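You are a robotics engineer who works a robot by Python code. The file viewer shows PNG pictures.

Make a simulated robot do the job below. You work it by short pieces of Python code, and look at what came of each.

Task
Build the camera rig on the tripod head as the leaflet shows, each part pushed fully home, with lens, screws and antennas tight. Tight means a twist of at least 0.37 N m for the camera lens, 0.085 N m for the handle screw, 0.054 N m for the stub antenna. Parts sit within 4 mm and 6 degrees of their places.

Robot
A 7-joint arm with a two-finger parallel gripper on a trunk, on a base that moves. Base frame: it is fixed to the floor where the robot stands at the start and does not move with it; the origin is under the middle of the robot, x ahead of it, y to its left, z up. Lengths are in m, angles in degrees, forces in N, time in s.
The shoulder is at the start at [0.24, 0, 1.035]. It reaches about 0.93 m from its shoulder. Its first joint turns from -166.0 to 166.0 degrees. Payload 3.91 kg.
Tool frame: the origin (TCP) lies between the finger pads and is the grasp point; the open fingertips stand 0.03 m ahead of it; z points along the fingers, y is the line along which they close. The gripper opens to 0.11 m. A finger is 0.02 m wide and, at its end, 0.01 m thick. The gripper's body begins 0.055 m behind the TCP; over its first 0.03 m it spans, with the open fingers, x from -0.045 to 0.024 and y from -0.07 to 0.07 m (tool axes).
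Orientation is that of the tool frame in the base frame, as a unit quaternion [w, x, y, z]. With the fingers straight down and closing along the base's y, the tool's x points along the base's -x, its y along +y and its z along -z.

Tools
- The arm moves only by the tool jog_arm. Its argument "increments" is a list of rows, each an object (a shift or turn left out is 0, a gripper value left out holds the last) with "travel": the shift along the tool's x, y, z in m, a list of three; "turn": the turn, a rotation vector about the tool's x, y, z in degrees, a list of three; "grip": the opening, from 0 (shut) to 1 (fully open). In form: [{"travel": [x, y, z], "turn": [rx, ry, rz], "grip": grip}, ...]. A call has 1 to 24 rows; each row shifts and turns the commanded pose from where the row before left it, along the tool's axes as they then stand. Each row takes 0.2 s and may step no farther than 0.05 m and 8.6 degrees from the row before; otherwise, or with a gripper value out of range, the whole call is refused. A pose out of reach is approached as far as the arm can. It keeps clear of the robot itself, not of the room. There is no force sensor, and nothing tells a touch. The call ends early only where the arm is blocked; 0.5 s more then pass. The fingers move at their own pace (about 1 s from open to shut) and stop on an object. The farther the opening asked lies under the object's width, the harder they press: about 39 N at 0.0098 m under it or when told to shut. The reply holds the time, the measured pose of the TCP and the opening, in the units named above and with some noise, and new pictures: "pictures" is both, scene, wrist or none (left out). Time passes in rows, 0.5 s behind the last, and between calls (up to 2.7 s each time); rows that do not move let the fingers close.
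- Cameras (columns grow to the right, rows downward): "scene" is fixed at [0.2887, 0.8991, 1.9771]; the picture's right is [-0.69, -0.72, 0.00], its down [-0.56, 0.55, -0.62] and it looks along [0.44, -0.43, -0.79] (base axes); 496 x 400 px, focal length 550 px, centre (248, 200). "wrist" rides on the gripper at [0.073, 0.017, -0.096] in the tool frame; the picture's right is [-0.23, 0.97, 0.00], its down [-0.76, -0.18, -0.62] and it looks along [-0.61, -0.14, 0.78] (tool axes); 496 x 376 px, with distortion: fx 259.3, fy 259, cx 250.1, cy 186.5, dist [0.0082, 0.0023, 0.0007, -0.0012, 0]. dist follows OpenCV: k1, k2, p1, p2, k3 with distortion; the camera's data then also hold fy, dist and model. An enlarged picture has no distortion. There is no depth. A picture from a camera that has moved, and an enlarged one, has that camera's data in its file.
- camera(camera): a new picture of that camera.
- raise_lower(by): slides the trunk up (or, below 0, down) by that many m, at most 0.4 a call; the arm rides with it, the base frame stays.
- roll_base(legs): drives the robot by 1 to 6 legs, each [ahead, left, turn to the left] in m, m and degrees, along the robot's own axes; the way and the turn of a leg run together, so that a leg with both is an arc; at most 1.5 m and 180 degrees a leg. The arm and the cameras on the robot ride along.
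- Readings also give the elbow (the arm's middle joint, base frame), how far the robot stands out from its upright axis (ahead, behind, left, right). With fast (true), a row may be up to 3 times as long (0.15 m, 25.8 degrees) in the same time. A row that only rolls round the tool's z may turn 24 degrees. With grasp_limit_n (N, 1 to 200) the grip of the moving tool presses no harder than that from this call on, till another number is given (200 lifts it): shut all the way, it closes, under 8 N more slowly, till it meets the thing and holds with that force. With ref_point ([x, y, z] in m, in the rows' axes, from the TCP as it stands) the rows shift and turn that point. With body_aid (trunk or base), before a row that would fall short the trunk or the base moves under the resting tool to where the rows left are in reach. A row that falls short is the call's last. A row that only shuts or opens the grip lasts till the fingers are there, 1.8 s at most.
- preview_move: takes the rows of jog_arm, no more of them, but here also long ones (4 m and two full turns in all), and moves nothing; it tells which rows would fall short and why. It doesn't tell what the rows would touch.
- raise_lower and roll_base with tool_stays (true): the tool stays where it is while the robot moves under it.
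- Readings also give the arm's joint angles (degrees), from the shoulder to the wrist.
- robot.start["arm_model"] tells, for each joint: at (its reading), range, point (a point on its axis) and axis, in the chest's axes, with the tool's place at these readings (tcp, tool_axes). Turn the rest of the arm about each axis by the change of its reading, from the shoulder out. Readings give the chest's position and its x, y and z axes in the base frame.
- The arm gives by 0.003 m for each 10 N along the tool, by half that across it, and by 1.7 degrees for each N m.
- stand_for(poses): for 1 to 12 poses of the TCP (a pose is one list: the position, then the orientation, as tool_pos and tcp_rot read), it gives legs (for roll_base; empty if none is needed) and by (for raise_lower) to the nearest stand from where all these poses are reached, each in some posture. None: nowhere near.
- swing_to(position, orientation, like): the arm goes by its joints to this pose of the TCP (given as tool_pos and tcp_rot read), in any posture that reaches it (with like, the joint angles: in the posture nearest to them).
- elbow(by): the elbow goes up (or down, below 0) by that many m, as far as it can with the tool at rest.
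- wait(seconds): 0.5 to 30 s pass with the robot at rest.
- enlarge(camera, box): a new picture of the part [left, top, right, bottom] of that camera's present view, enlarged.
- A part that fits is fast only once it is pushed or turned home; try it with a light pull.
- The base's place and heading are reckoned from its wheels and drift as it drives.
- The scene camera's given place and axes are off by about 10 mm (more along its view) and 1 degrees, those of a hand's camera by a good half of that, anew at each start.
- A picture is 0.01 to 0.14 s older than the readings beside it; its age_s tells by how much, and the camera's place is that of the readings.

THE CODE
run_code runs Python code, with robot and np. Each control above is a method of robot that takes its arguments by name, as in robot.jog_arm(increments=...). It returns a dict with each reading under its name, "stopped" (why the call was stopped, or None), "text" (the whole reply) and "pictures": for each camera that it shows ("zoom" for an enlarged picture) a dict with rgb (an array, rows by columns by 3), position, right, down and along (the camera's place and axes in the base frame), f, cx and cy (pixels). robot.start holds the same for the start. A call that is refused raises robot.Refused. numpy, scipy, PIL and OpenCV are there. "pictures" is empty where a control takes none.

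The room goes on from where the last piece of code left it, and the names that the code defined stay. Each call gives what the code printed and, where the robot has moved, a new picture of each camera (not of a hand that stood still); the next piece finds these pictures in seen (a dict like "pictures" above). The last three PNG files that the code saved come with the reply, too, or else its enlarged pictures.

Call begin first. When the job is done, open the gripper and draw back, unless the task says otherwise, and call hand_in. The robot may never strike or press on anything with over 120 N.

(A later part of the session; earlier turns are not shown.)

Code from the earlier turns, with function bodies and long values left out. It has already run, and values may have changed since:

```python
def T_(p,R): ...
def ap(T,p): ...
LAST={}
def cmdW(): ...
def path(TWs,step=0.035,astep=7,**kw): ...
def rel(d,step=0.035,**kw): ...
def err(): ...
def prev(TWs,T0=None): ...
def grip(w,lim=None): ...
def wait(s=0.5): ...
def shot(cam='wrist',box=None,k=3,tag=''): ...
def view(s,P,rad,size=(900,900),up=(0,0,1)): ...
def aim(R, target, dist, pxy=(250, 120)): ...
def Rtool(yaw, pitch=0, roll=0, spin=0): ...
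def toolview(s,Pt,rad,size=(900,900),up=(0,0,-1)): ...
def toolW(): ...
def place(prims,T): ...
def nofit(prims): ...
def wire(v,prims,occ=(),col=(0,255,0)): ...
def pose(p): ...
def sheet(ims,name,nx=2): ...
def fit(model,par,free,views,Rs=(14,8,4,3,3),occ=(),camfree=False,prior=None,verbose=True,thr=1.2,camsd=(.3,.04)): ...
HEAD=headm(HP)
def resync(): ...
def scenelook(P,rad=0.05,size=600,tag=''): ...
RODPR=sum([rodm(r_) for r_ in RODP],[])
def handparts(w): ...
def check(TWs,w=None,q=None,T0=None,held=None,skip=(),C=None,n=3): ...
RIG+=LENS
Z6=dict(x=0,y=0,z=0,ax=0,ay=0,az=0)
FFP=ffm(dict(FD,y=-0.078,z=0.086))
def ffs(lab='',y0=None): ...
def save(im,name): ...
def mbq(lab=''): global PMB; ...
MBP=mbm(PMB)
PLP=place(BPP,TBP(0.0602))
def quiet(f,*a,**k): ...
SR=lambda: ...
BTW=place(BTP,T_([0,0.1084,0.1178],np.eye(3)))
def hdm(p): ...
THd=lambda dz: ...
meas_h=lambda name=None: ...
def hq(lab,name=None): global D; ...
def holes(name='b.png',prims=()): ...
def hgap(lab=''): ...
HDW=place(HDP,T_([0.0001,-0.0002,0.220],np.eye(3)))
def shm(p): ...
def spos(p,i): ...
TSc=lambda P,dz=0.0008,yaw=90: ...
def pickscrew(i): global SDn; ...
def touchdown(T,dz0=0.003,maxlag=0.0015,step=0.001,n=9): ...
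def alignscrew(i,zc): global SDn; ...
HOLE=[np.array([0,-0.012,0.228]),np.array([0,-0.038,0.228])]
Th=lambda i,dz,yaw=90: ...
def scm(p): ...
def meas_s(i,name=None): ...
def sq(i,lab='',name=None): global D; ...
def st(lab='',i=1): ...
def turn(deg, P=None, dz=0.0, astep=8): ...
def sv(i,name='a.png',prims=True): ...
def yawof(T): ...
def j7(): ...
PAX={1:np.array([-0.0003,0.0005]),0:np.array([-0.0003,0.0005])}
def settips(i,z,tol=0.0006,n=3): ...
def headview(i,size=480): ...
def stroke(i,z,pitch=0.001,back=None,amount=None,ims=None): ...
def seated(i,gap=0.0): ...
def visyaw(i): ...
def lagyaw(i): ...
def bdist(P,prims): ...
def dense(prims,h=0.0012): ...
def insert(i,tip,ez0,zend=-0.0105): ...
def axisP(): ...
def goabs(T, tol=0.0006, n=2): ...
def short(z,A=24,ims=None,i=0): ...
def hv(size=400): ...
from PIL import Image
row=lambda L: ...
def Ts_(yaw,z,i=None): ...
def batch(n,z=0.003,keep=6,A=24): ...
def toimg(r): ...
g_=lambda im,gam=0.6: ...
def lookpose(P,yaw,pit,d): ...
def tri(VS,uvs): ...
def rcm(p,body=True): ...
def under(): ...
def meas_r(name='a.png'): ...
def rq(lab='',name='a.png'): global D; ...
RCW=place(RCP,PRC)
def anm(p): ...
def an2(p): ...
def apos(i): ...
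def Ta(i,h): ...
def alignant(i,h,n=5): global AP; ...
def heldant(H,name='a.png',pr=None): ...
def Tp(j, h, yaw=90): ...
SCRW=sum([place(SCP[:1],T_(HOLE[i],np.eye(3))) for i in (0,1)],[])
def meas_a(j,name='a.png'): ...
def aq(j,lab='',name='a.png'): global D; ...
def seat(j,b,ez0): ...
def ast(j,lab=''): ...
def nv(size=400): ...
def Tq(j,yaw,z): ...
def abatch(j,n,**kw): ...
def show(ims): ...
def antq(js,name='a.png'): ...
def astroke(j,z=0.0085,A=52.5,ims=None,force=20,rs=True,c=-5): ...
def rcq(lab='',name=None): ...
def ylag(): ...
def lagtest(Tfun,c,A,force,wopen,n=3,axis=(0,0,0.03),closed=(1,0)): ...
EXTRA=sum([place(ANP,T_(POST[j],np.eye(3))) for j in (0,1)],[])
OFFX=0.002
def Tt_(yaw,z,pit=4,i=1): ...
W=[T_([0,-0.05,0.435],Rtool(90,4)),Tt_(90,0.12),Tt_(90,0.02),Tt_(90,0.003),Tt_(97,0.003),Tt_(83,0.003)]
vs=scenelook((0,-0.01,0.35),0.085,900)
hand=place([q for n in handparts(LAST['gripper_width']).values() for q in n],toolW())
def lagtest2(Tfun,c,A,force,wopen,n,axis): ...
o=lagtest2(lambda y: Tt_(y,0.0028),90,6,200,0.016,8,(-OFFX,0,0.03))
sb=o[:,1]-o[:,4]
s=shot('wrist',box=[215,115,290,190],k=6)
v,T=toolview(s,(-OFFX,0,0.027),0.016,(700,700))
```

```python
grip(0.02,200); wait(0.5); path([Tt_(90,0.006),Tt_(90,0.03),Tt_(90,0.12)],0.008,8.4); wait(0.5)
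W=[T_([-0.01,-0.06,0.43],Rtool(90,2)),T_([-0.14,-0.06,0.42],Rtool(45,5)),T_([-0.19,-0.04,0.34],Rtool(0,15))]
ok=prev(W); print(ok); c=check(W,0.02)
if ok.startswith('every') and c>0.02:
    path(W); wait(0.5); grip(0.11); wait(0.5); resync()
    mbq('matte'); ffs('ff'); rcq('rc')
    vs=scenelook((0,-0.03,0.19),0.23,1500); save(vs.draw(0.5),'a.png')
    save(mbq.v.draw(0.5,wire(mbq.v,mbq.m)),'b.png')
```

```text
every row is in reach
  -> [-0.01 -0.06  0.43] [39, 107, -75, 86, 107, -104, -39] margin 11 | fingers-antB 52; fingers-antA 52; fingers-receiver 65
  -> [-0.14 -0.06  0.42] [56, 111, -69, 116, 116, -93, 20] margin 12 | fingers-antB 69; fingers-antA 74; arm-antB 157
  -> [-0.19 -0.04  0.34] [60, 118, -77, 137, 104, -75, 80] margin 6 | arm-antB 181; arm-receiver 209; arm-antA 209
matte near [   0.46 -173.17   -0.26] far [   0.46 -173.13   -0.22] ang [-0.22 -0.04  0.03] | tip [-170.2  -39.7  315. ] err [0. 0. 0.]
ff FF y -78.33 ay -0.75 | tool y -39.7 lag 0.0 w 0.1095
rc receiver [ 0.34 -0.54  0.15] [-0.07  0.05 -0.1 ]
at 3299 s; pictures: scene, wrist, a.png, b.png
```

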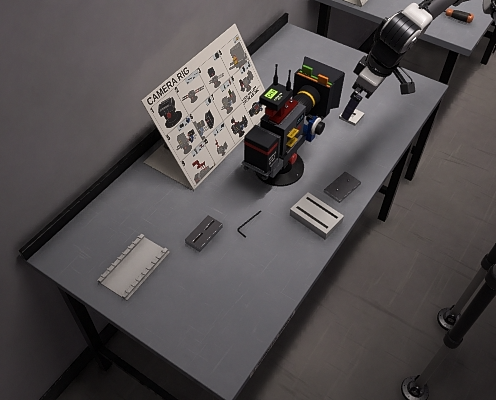

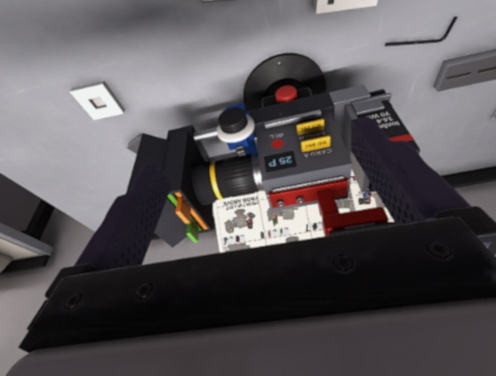

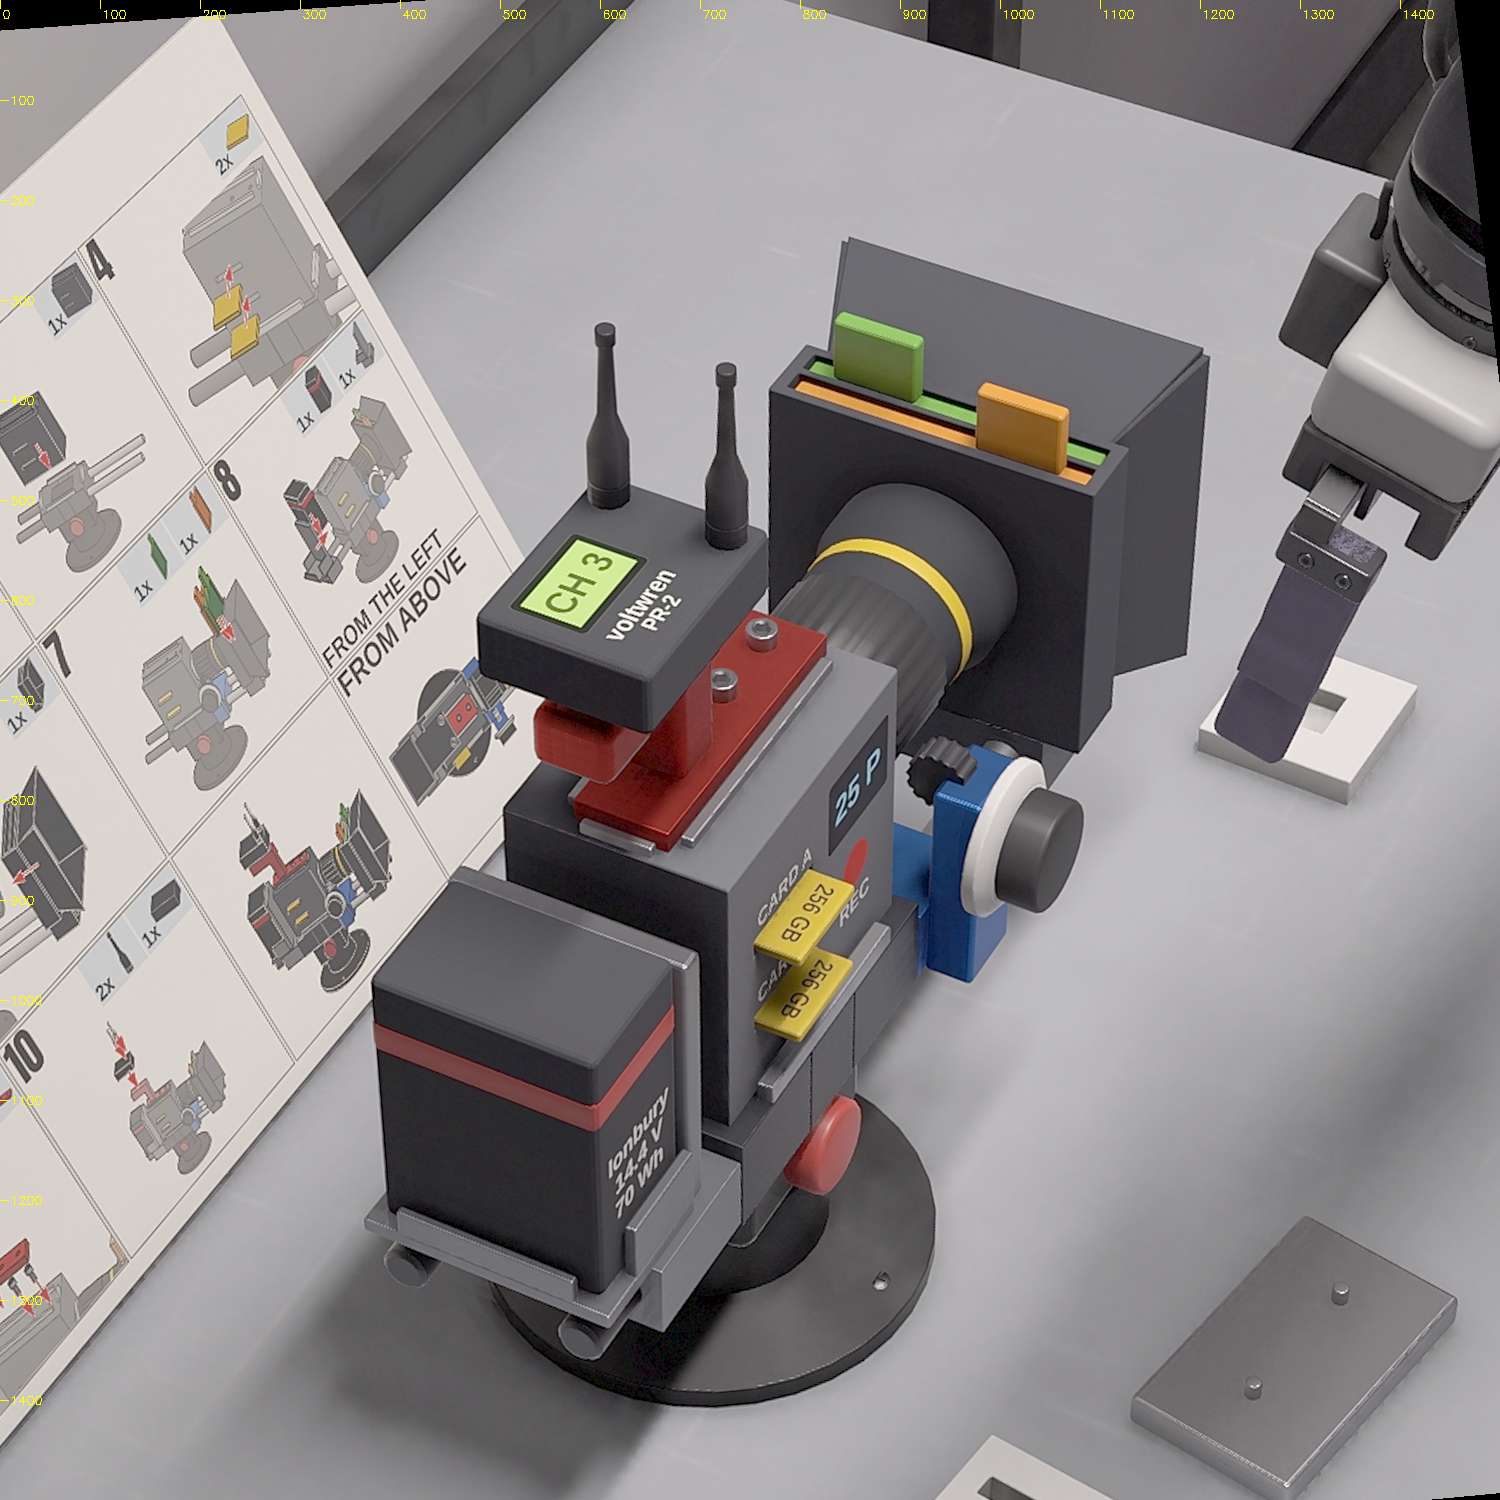

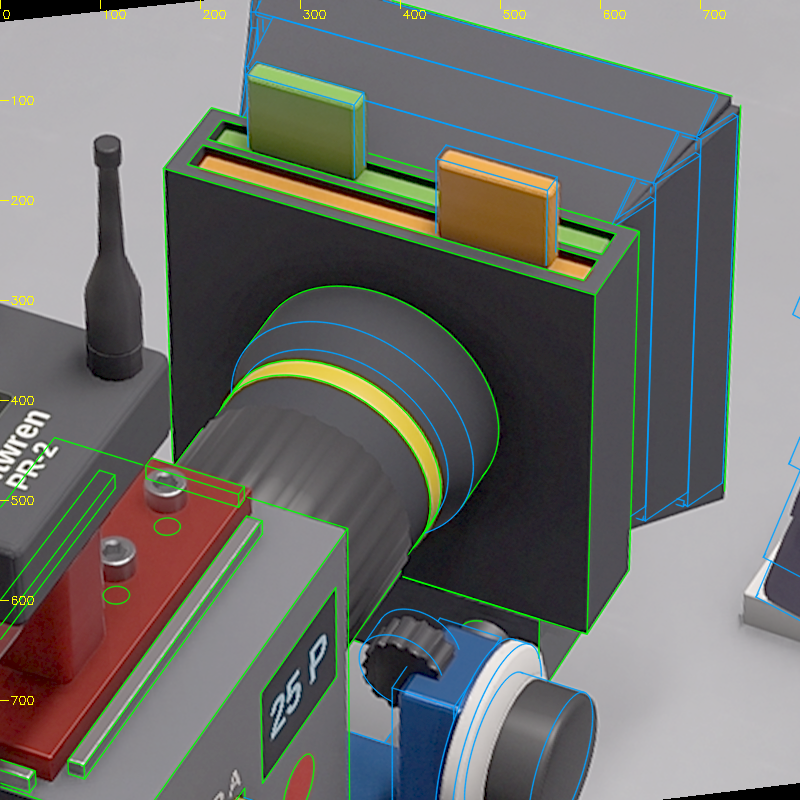

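```python
Tl=aim(Rtool(0,22),np.array([0,-0.03,0.19]),0.40,(250,115)); print(Tl[:3,3]); ok=prev([Tl]); print(ok); c=check([Tl],0.11)
if ok.startswith('every') and c>0.03: path([Tl]); wait(0.5); wait(0.5)
s=shot('wrist',box=[60,0,440,250],k=4); vw=view(s,(0,-0.035,0.19),0.21,(1800,1500))
vs=scenelook((0,0.09,0.15),0.10,1000)
fing=nofit(place(handparts(LAST['gripper_width'])['fingers'],toolW()))
mm_=lambda p,v: place(PLP,pose({k:p[k] for k in Z6}))+place(BTW,T_([p['bx'],p['by'],p['bz']],np.eye(3)))+HEAD+RIG+RODPR+HDW+SCRW+RCW+EXTRA+nofit(FFP+MBP)+(fing if v.s['cam']=='wrist' else [])
p=fit(mm_,dict(x=0,y=0,z=0,ax=0,ay=0,az=0,bx=0,by=0,bz=0),'x y z bx by bz',[vw,vs],Rs=(8,5,4,3,3),camfree=True,camsd=(0.8,0.06))
save(vw.draw(0.5,wire(vw,mm_(p,vw))),'a.png'); save(vs.draw(0.5,wire(vs,mm_(p,vs))),'b.png')
```

```text
[-0.1679 -0.0117  0.4112]
every row is in reach
  -> [-0.168 -0.012  0.411] [54, 114, -66, 130, 102, -88, 82] margin 10 | arm-antB 189; arm-receiver 216; arm-antA 222
fit n [2216, 1084] med px 0.76 x=0.27(0.04) y=0.04(0.05) z=-0.59(0.08) bx=0.55(0.07) by=-0.02(0.07) bz=0.78(0.10)
at 3301 s; pictures: scene, wrist, a.png, b.png
```

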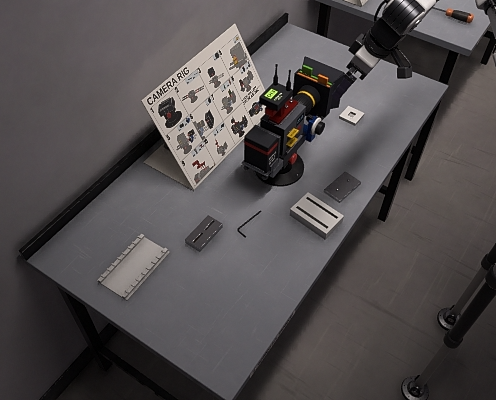

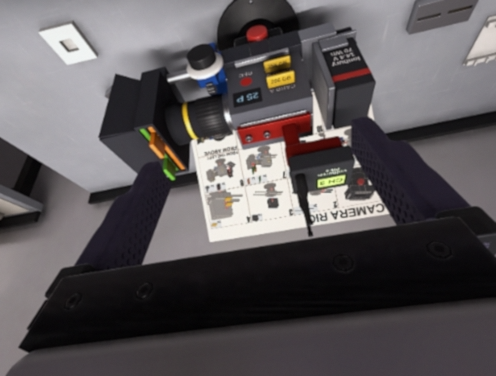

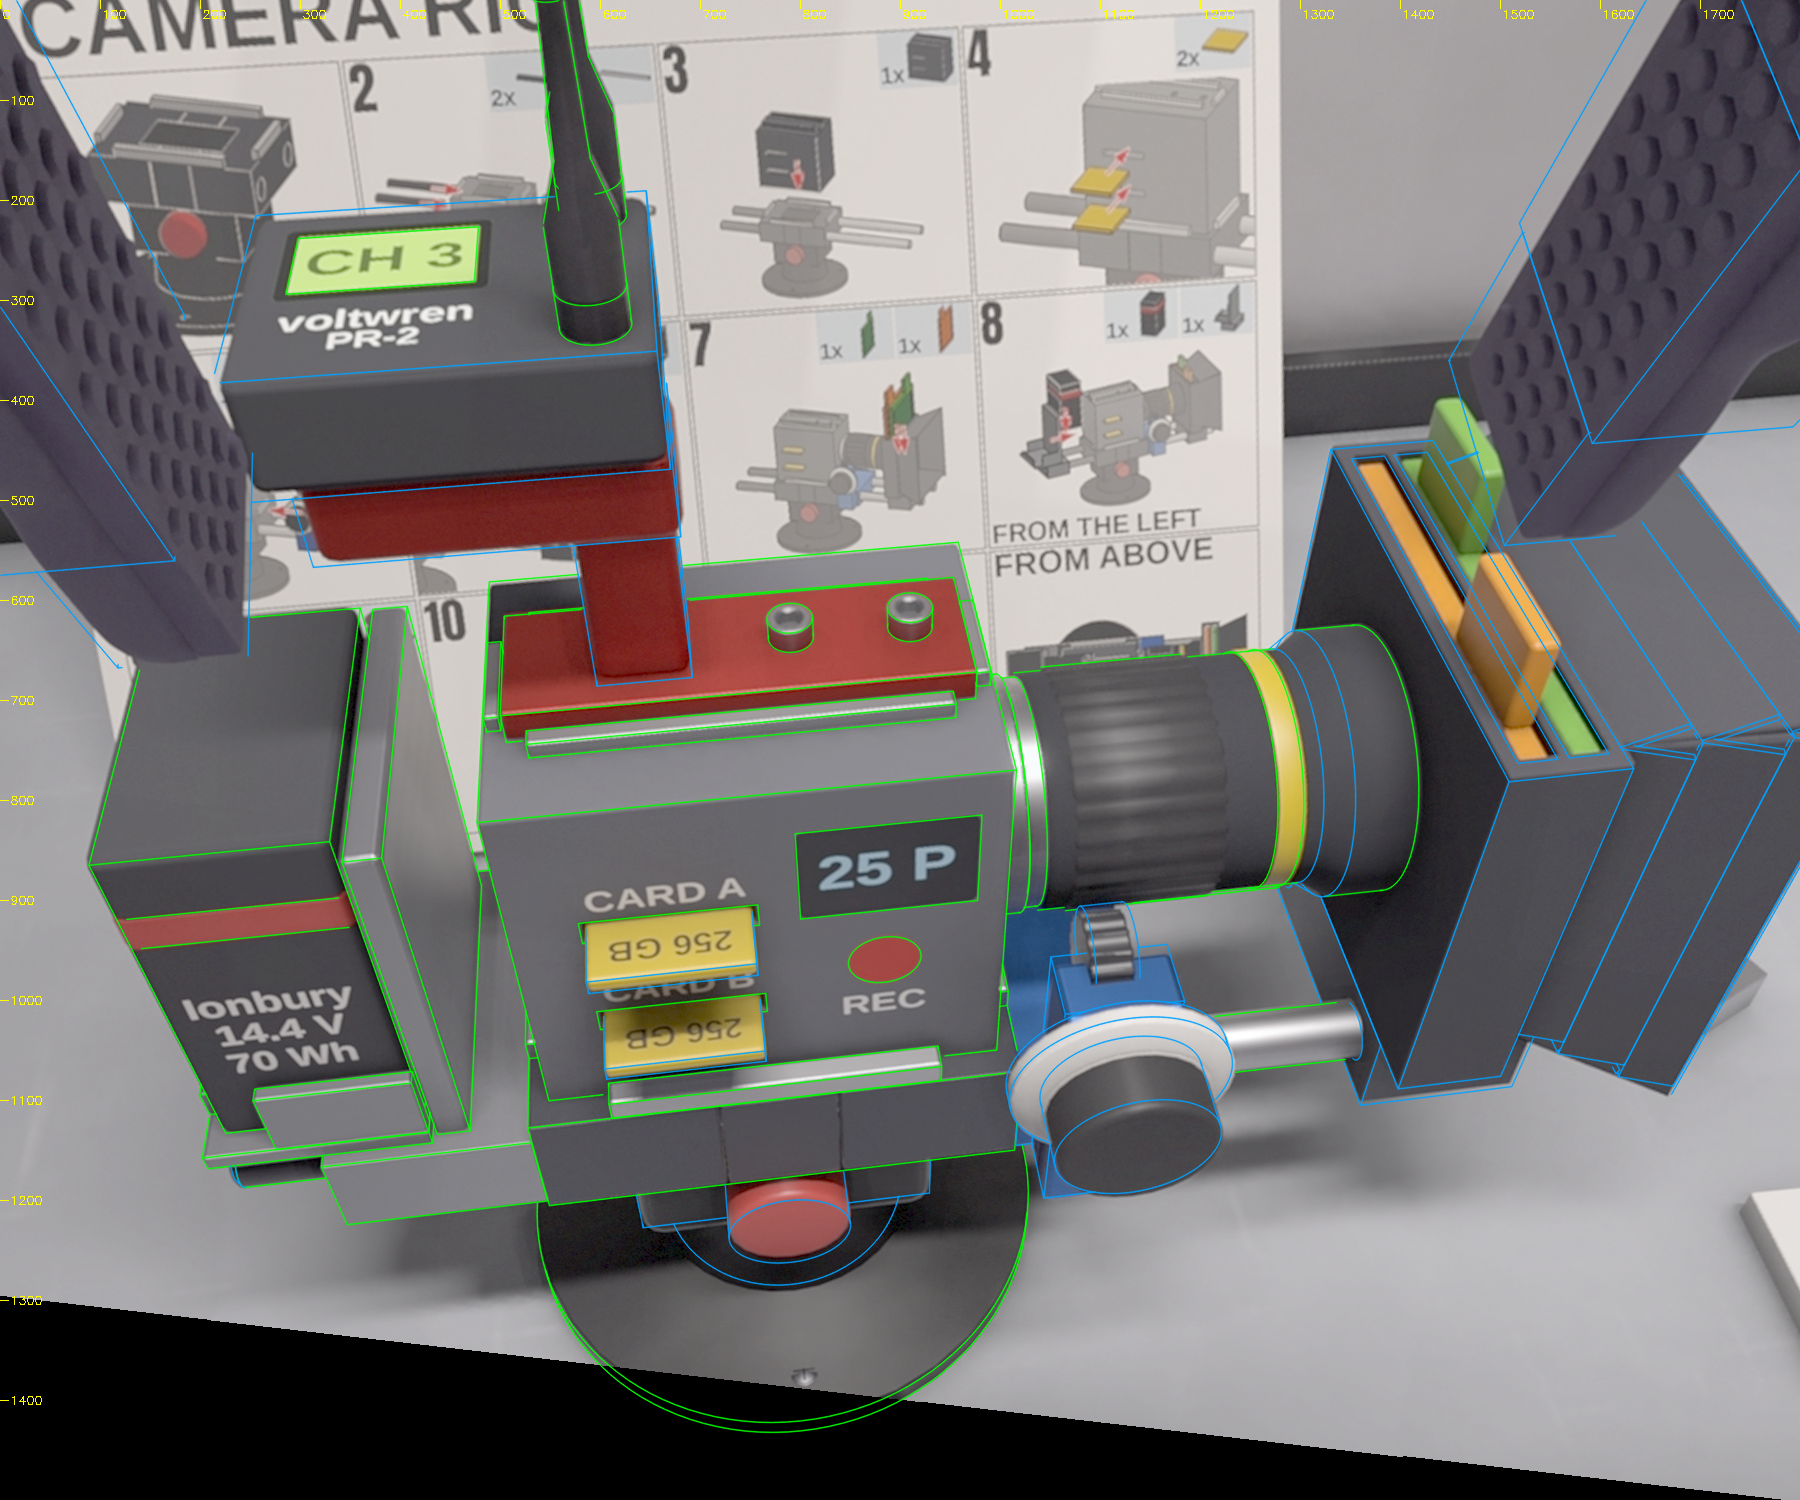

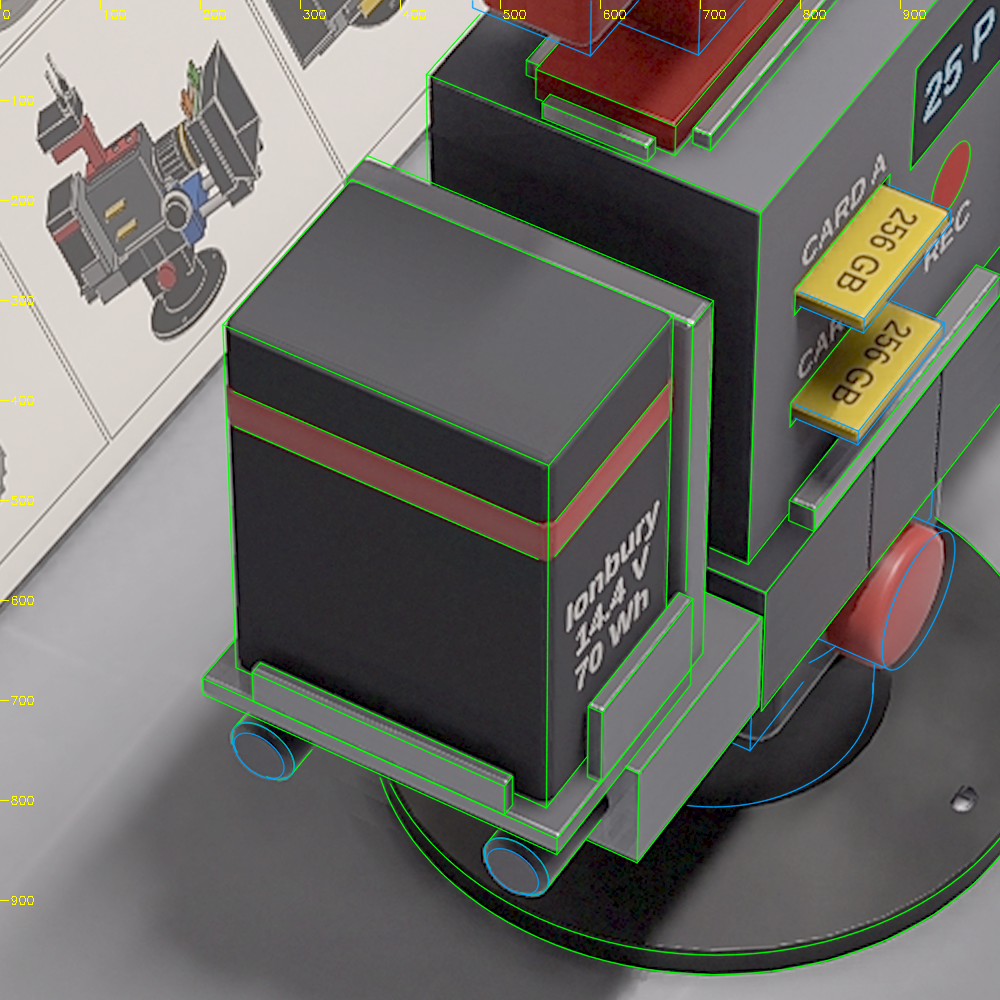

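```python
T=T_([-0.24,-0.10,0.44],Rtool(10,25)); ok=prev([T]); print(ok); c=check([T],0.11)
if ok.startswith('every') and c>0.05: path([T])
wait(3); print(LAST['gripper_width'],toolW()[:3,3].round(3)); mbq('matte'); ffs('ff'); rcq('rc')
s=shot('scene',box=[0,0,496,400],k=2.5) if False else None
r=robot.enlarge(camera='scene',box=[80,20,440,310]); Image.fromarray(r['pictures']['zoom']['rgb']).resize((1240,1000),Image.BICUBIC).save('a.png')
```

```text
every row is in reach
  -> [-0.24 -0.1   0.44] [71, 100, -46, 142, 109, -97, 66] margin 5 | arm-antB 224; arm-antA 255; arm-receiver 259
0.1095 [-0.24  -0.101  0.439]
matte near [   0.51 -173.25   -0.36] far [   0.51 -173.23   -0.32] ang [-0.21 -0.03  0.02] | tip [-218.5  -97.3  415.6] err [ 0.1 -1.  -1.5]
ff FF y -78.33 ay -0.75 | tool y -101.0 lag 1.0 w 0.1095
rc receiver [ 0.35 -0.54  0.15] [-0.07  0.04 -0.09]
at 3306 s; pictures: scene, wrist, a.png
```

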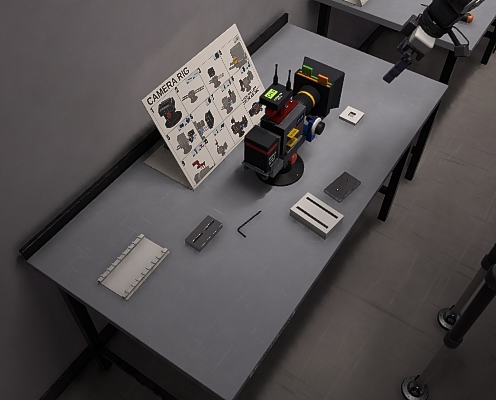

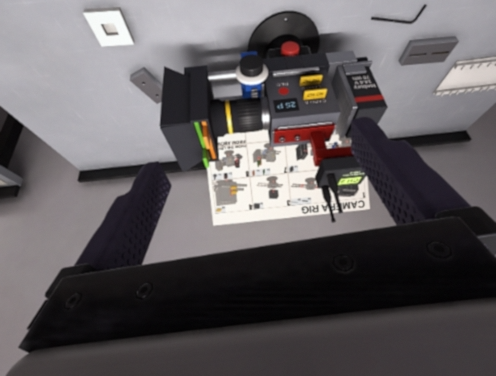

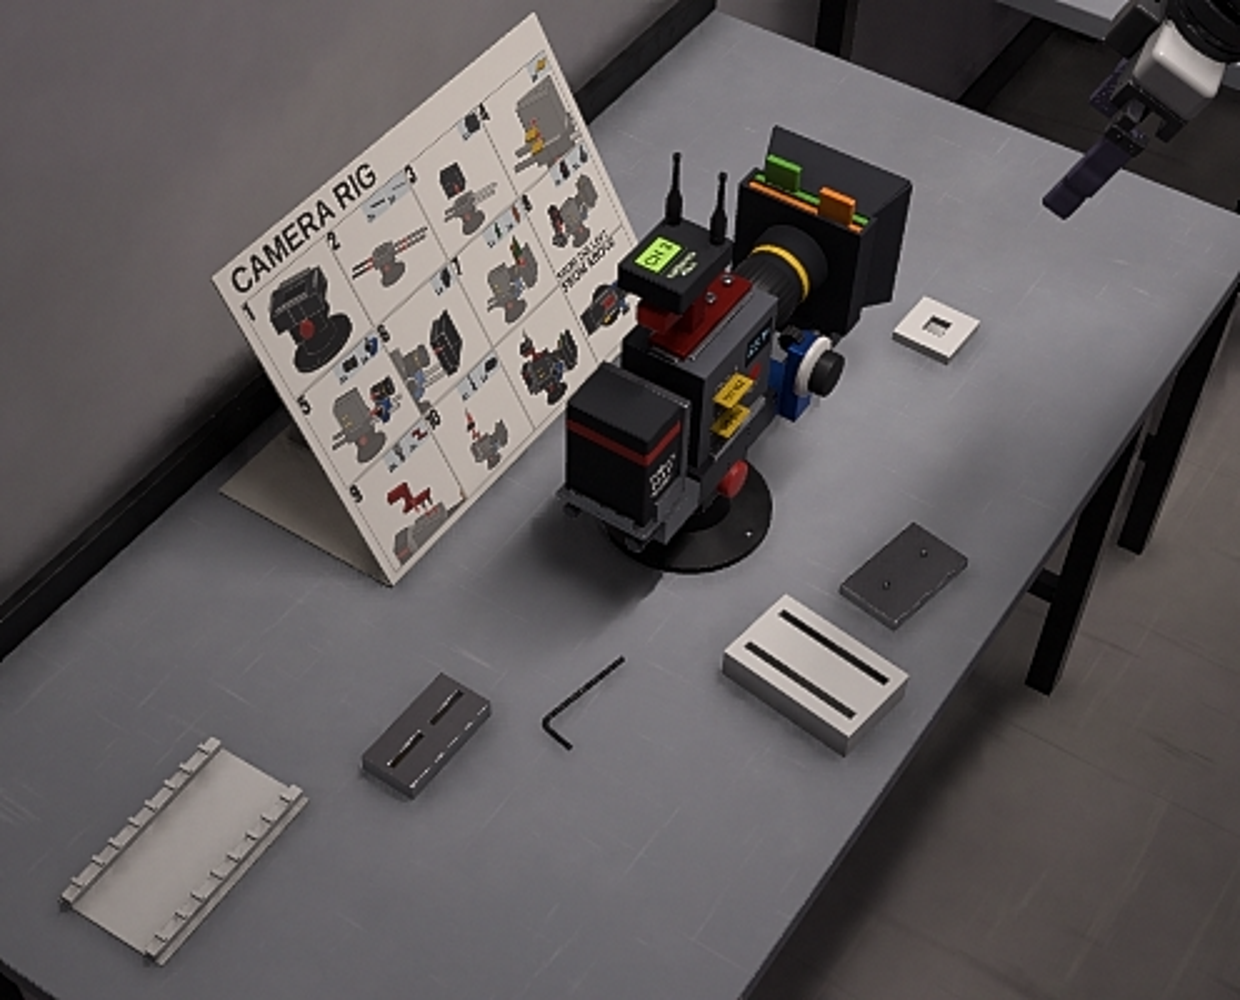

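Request:
hand_in()

```text
Handed in.
```

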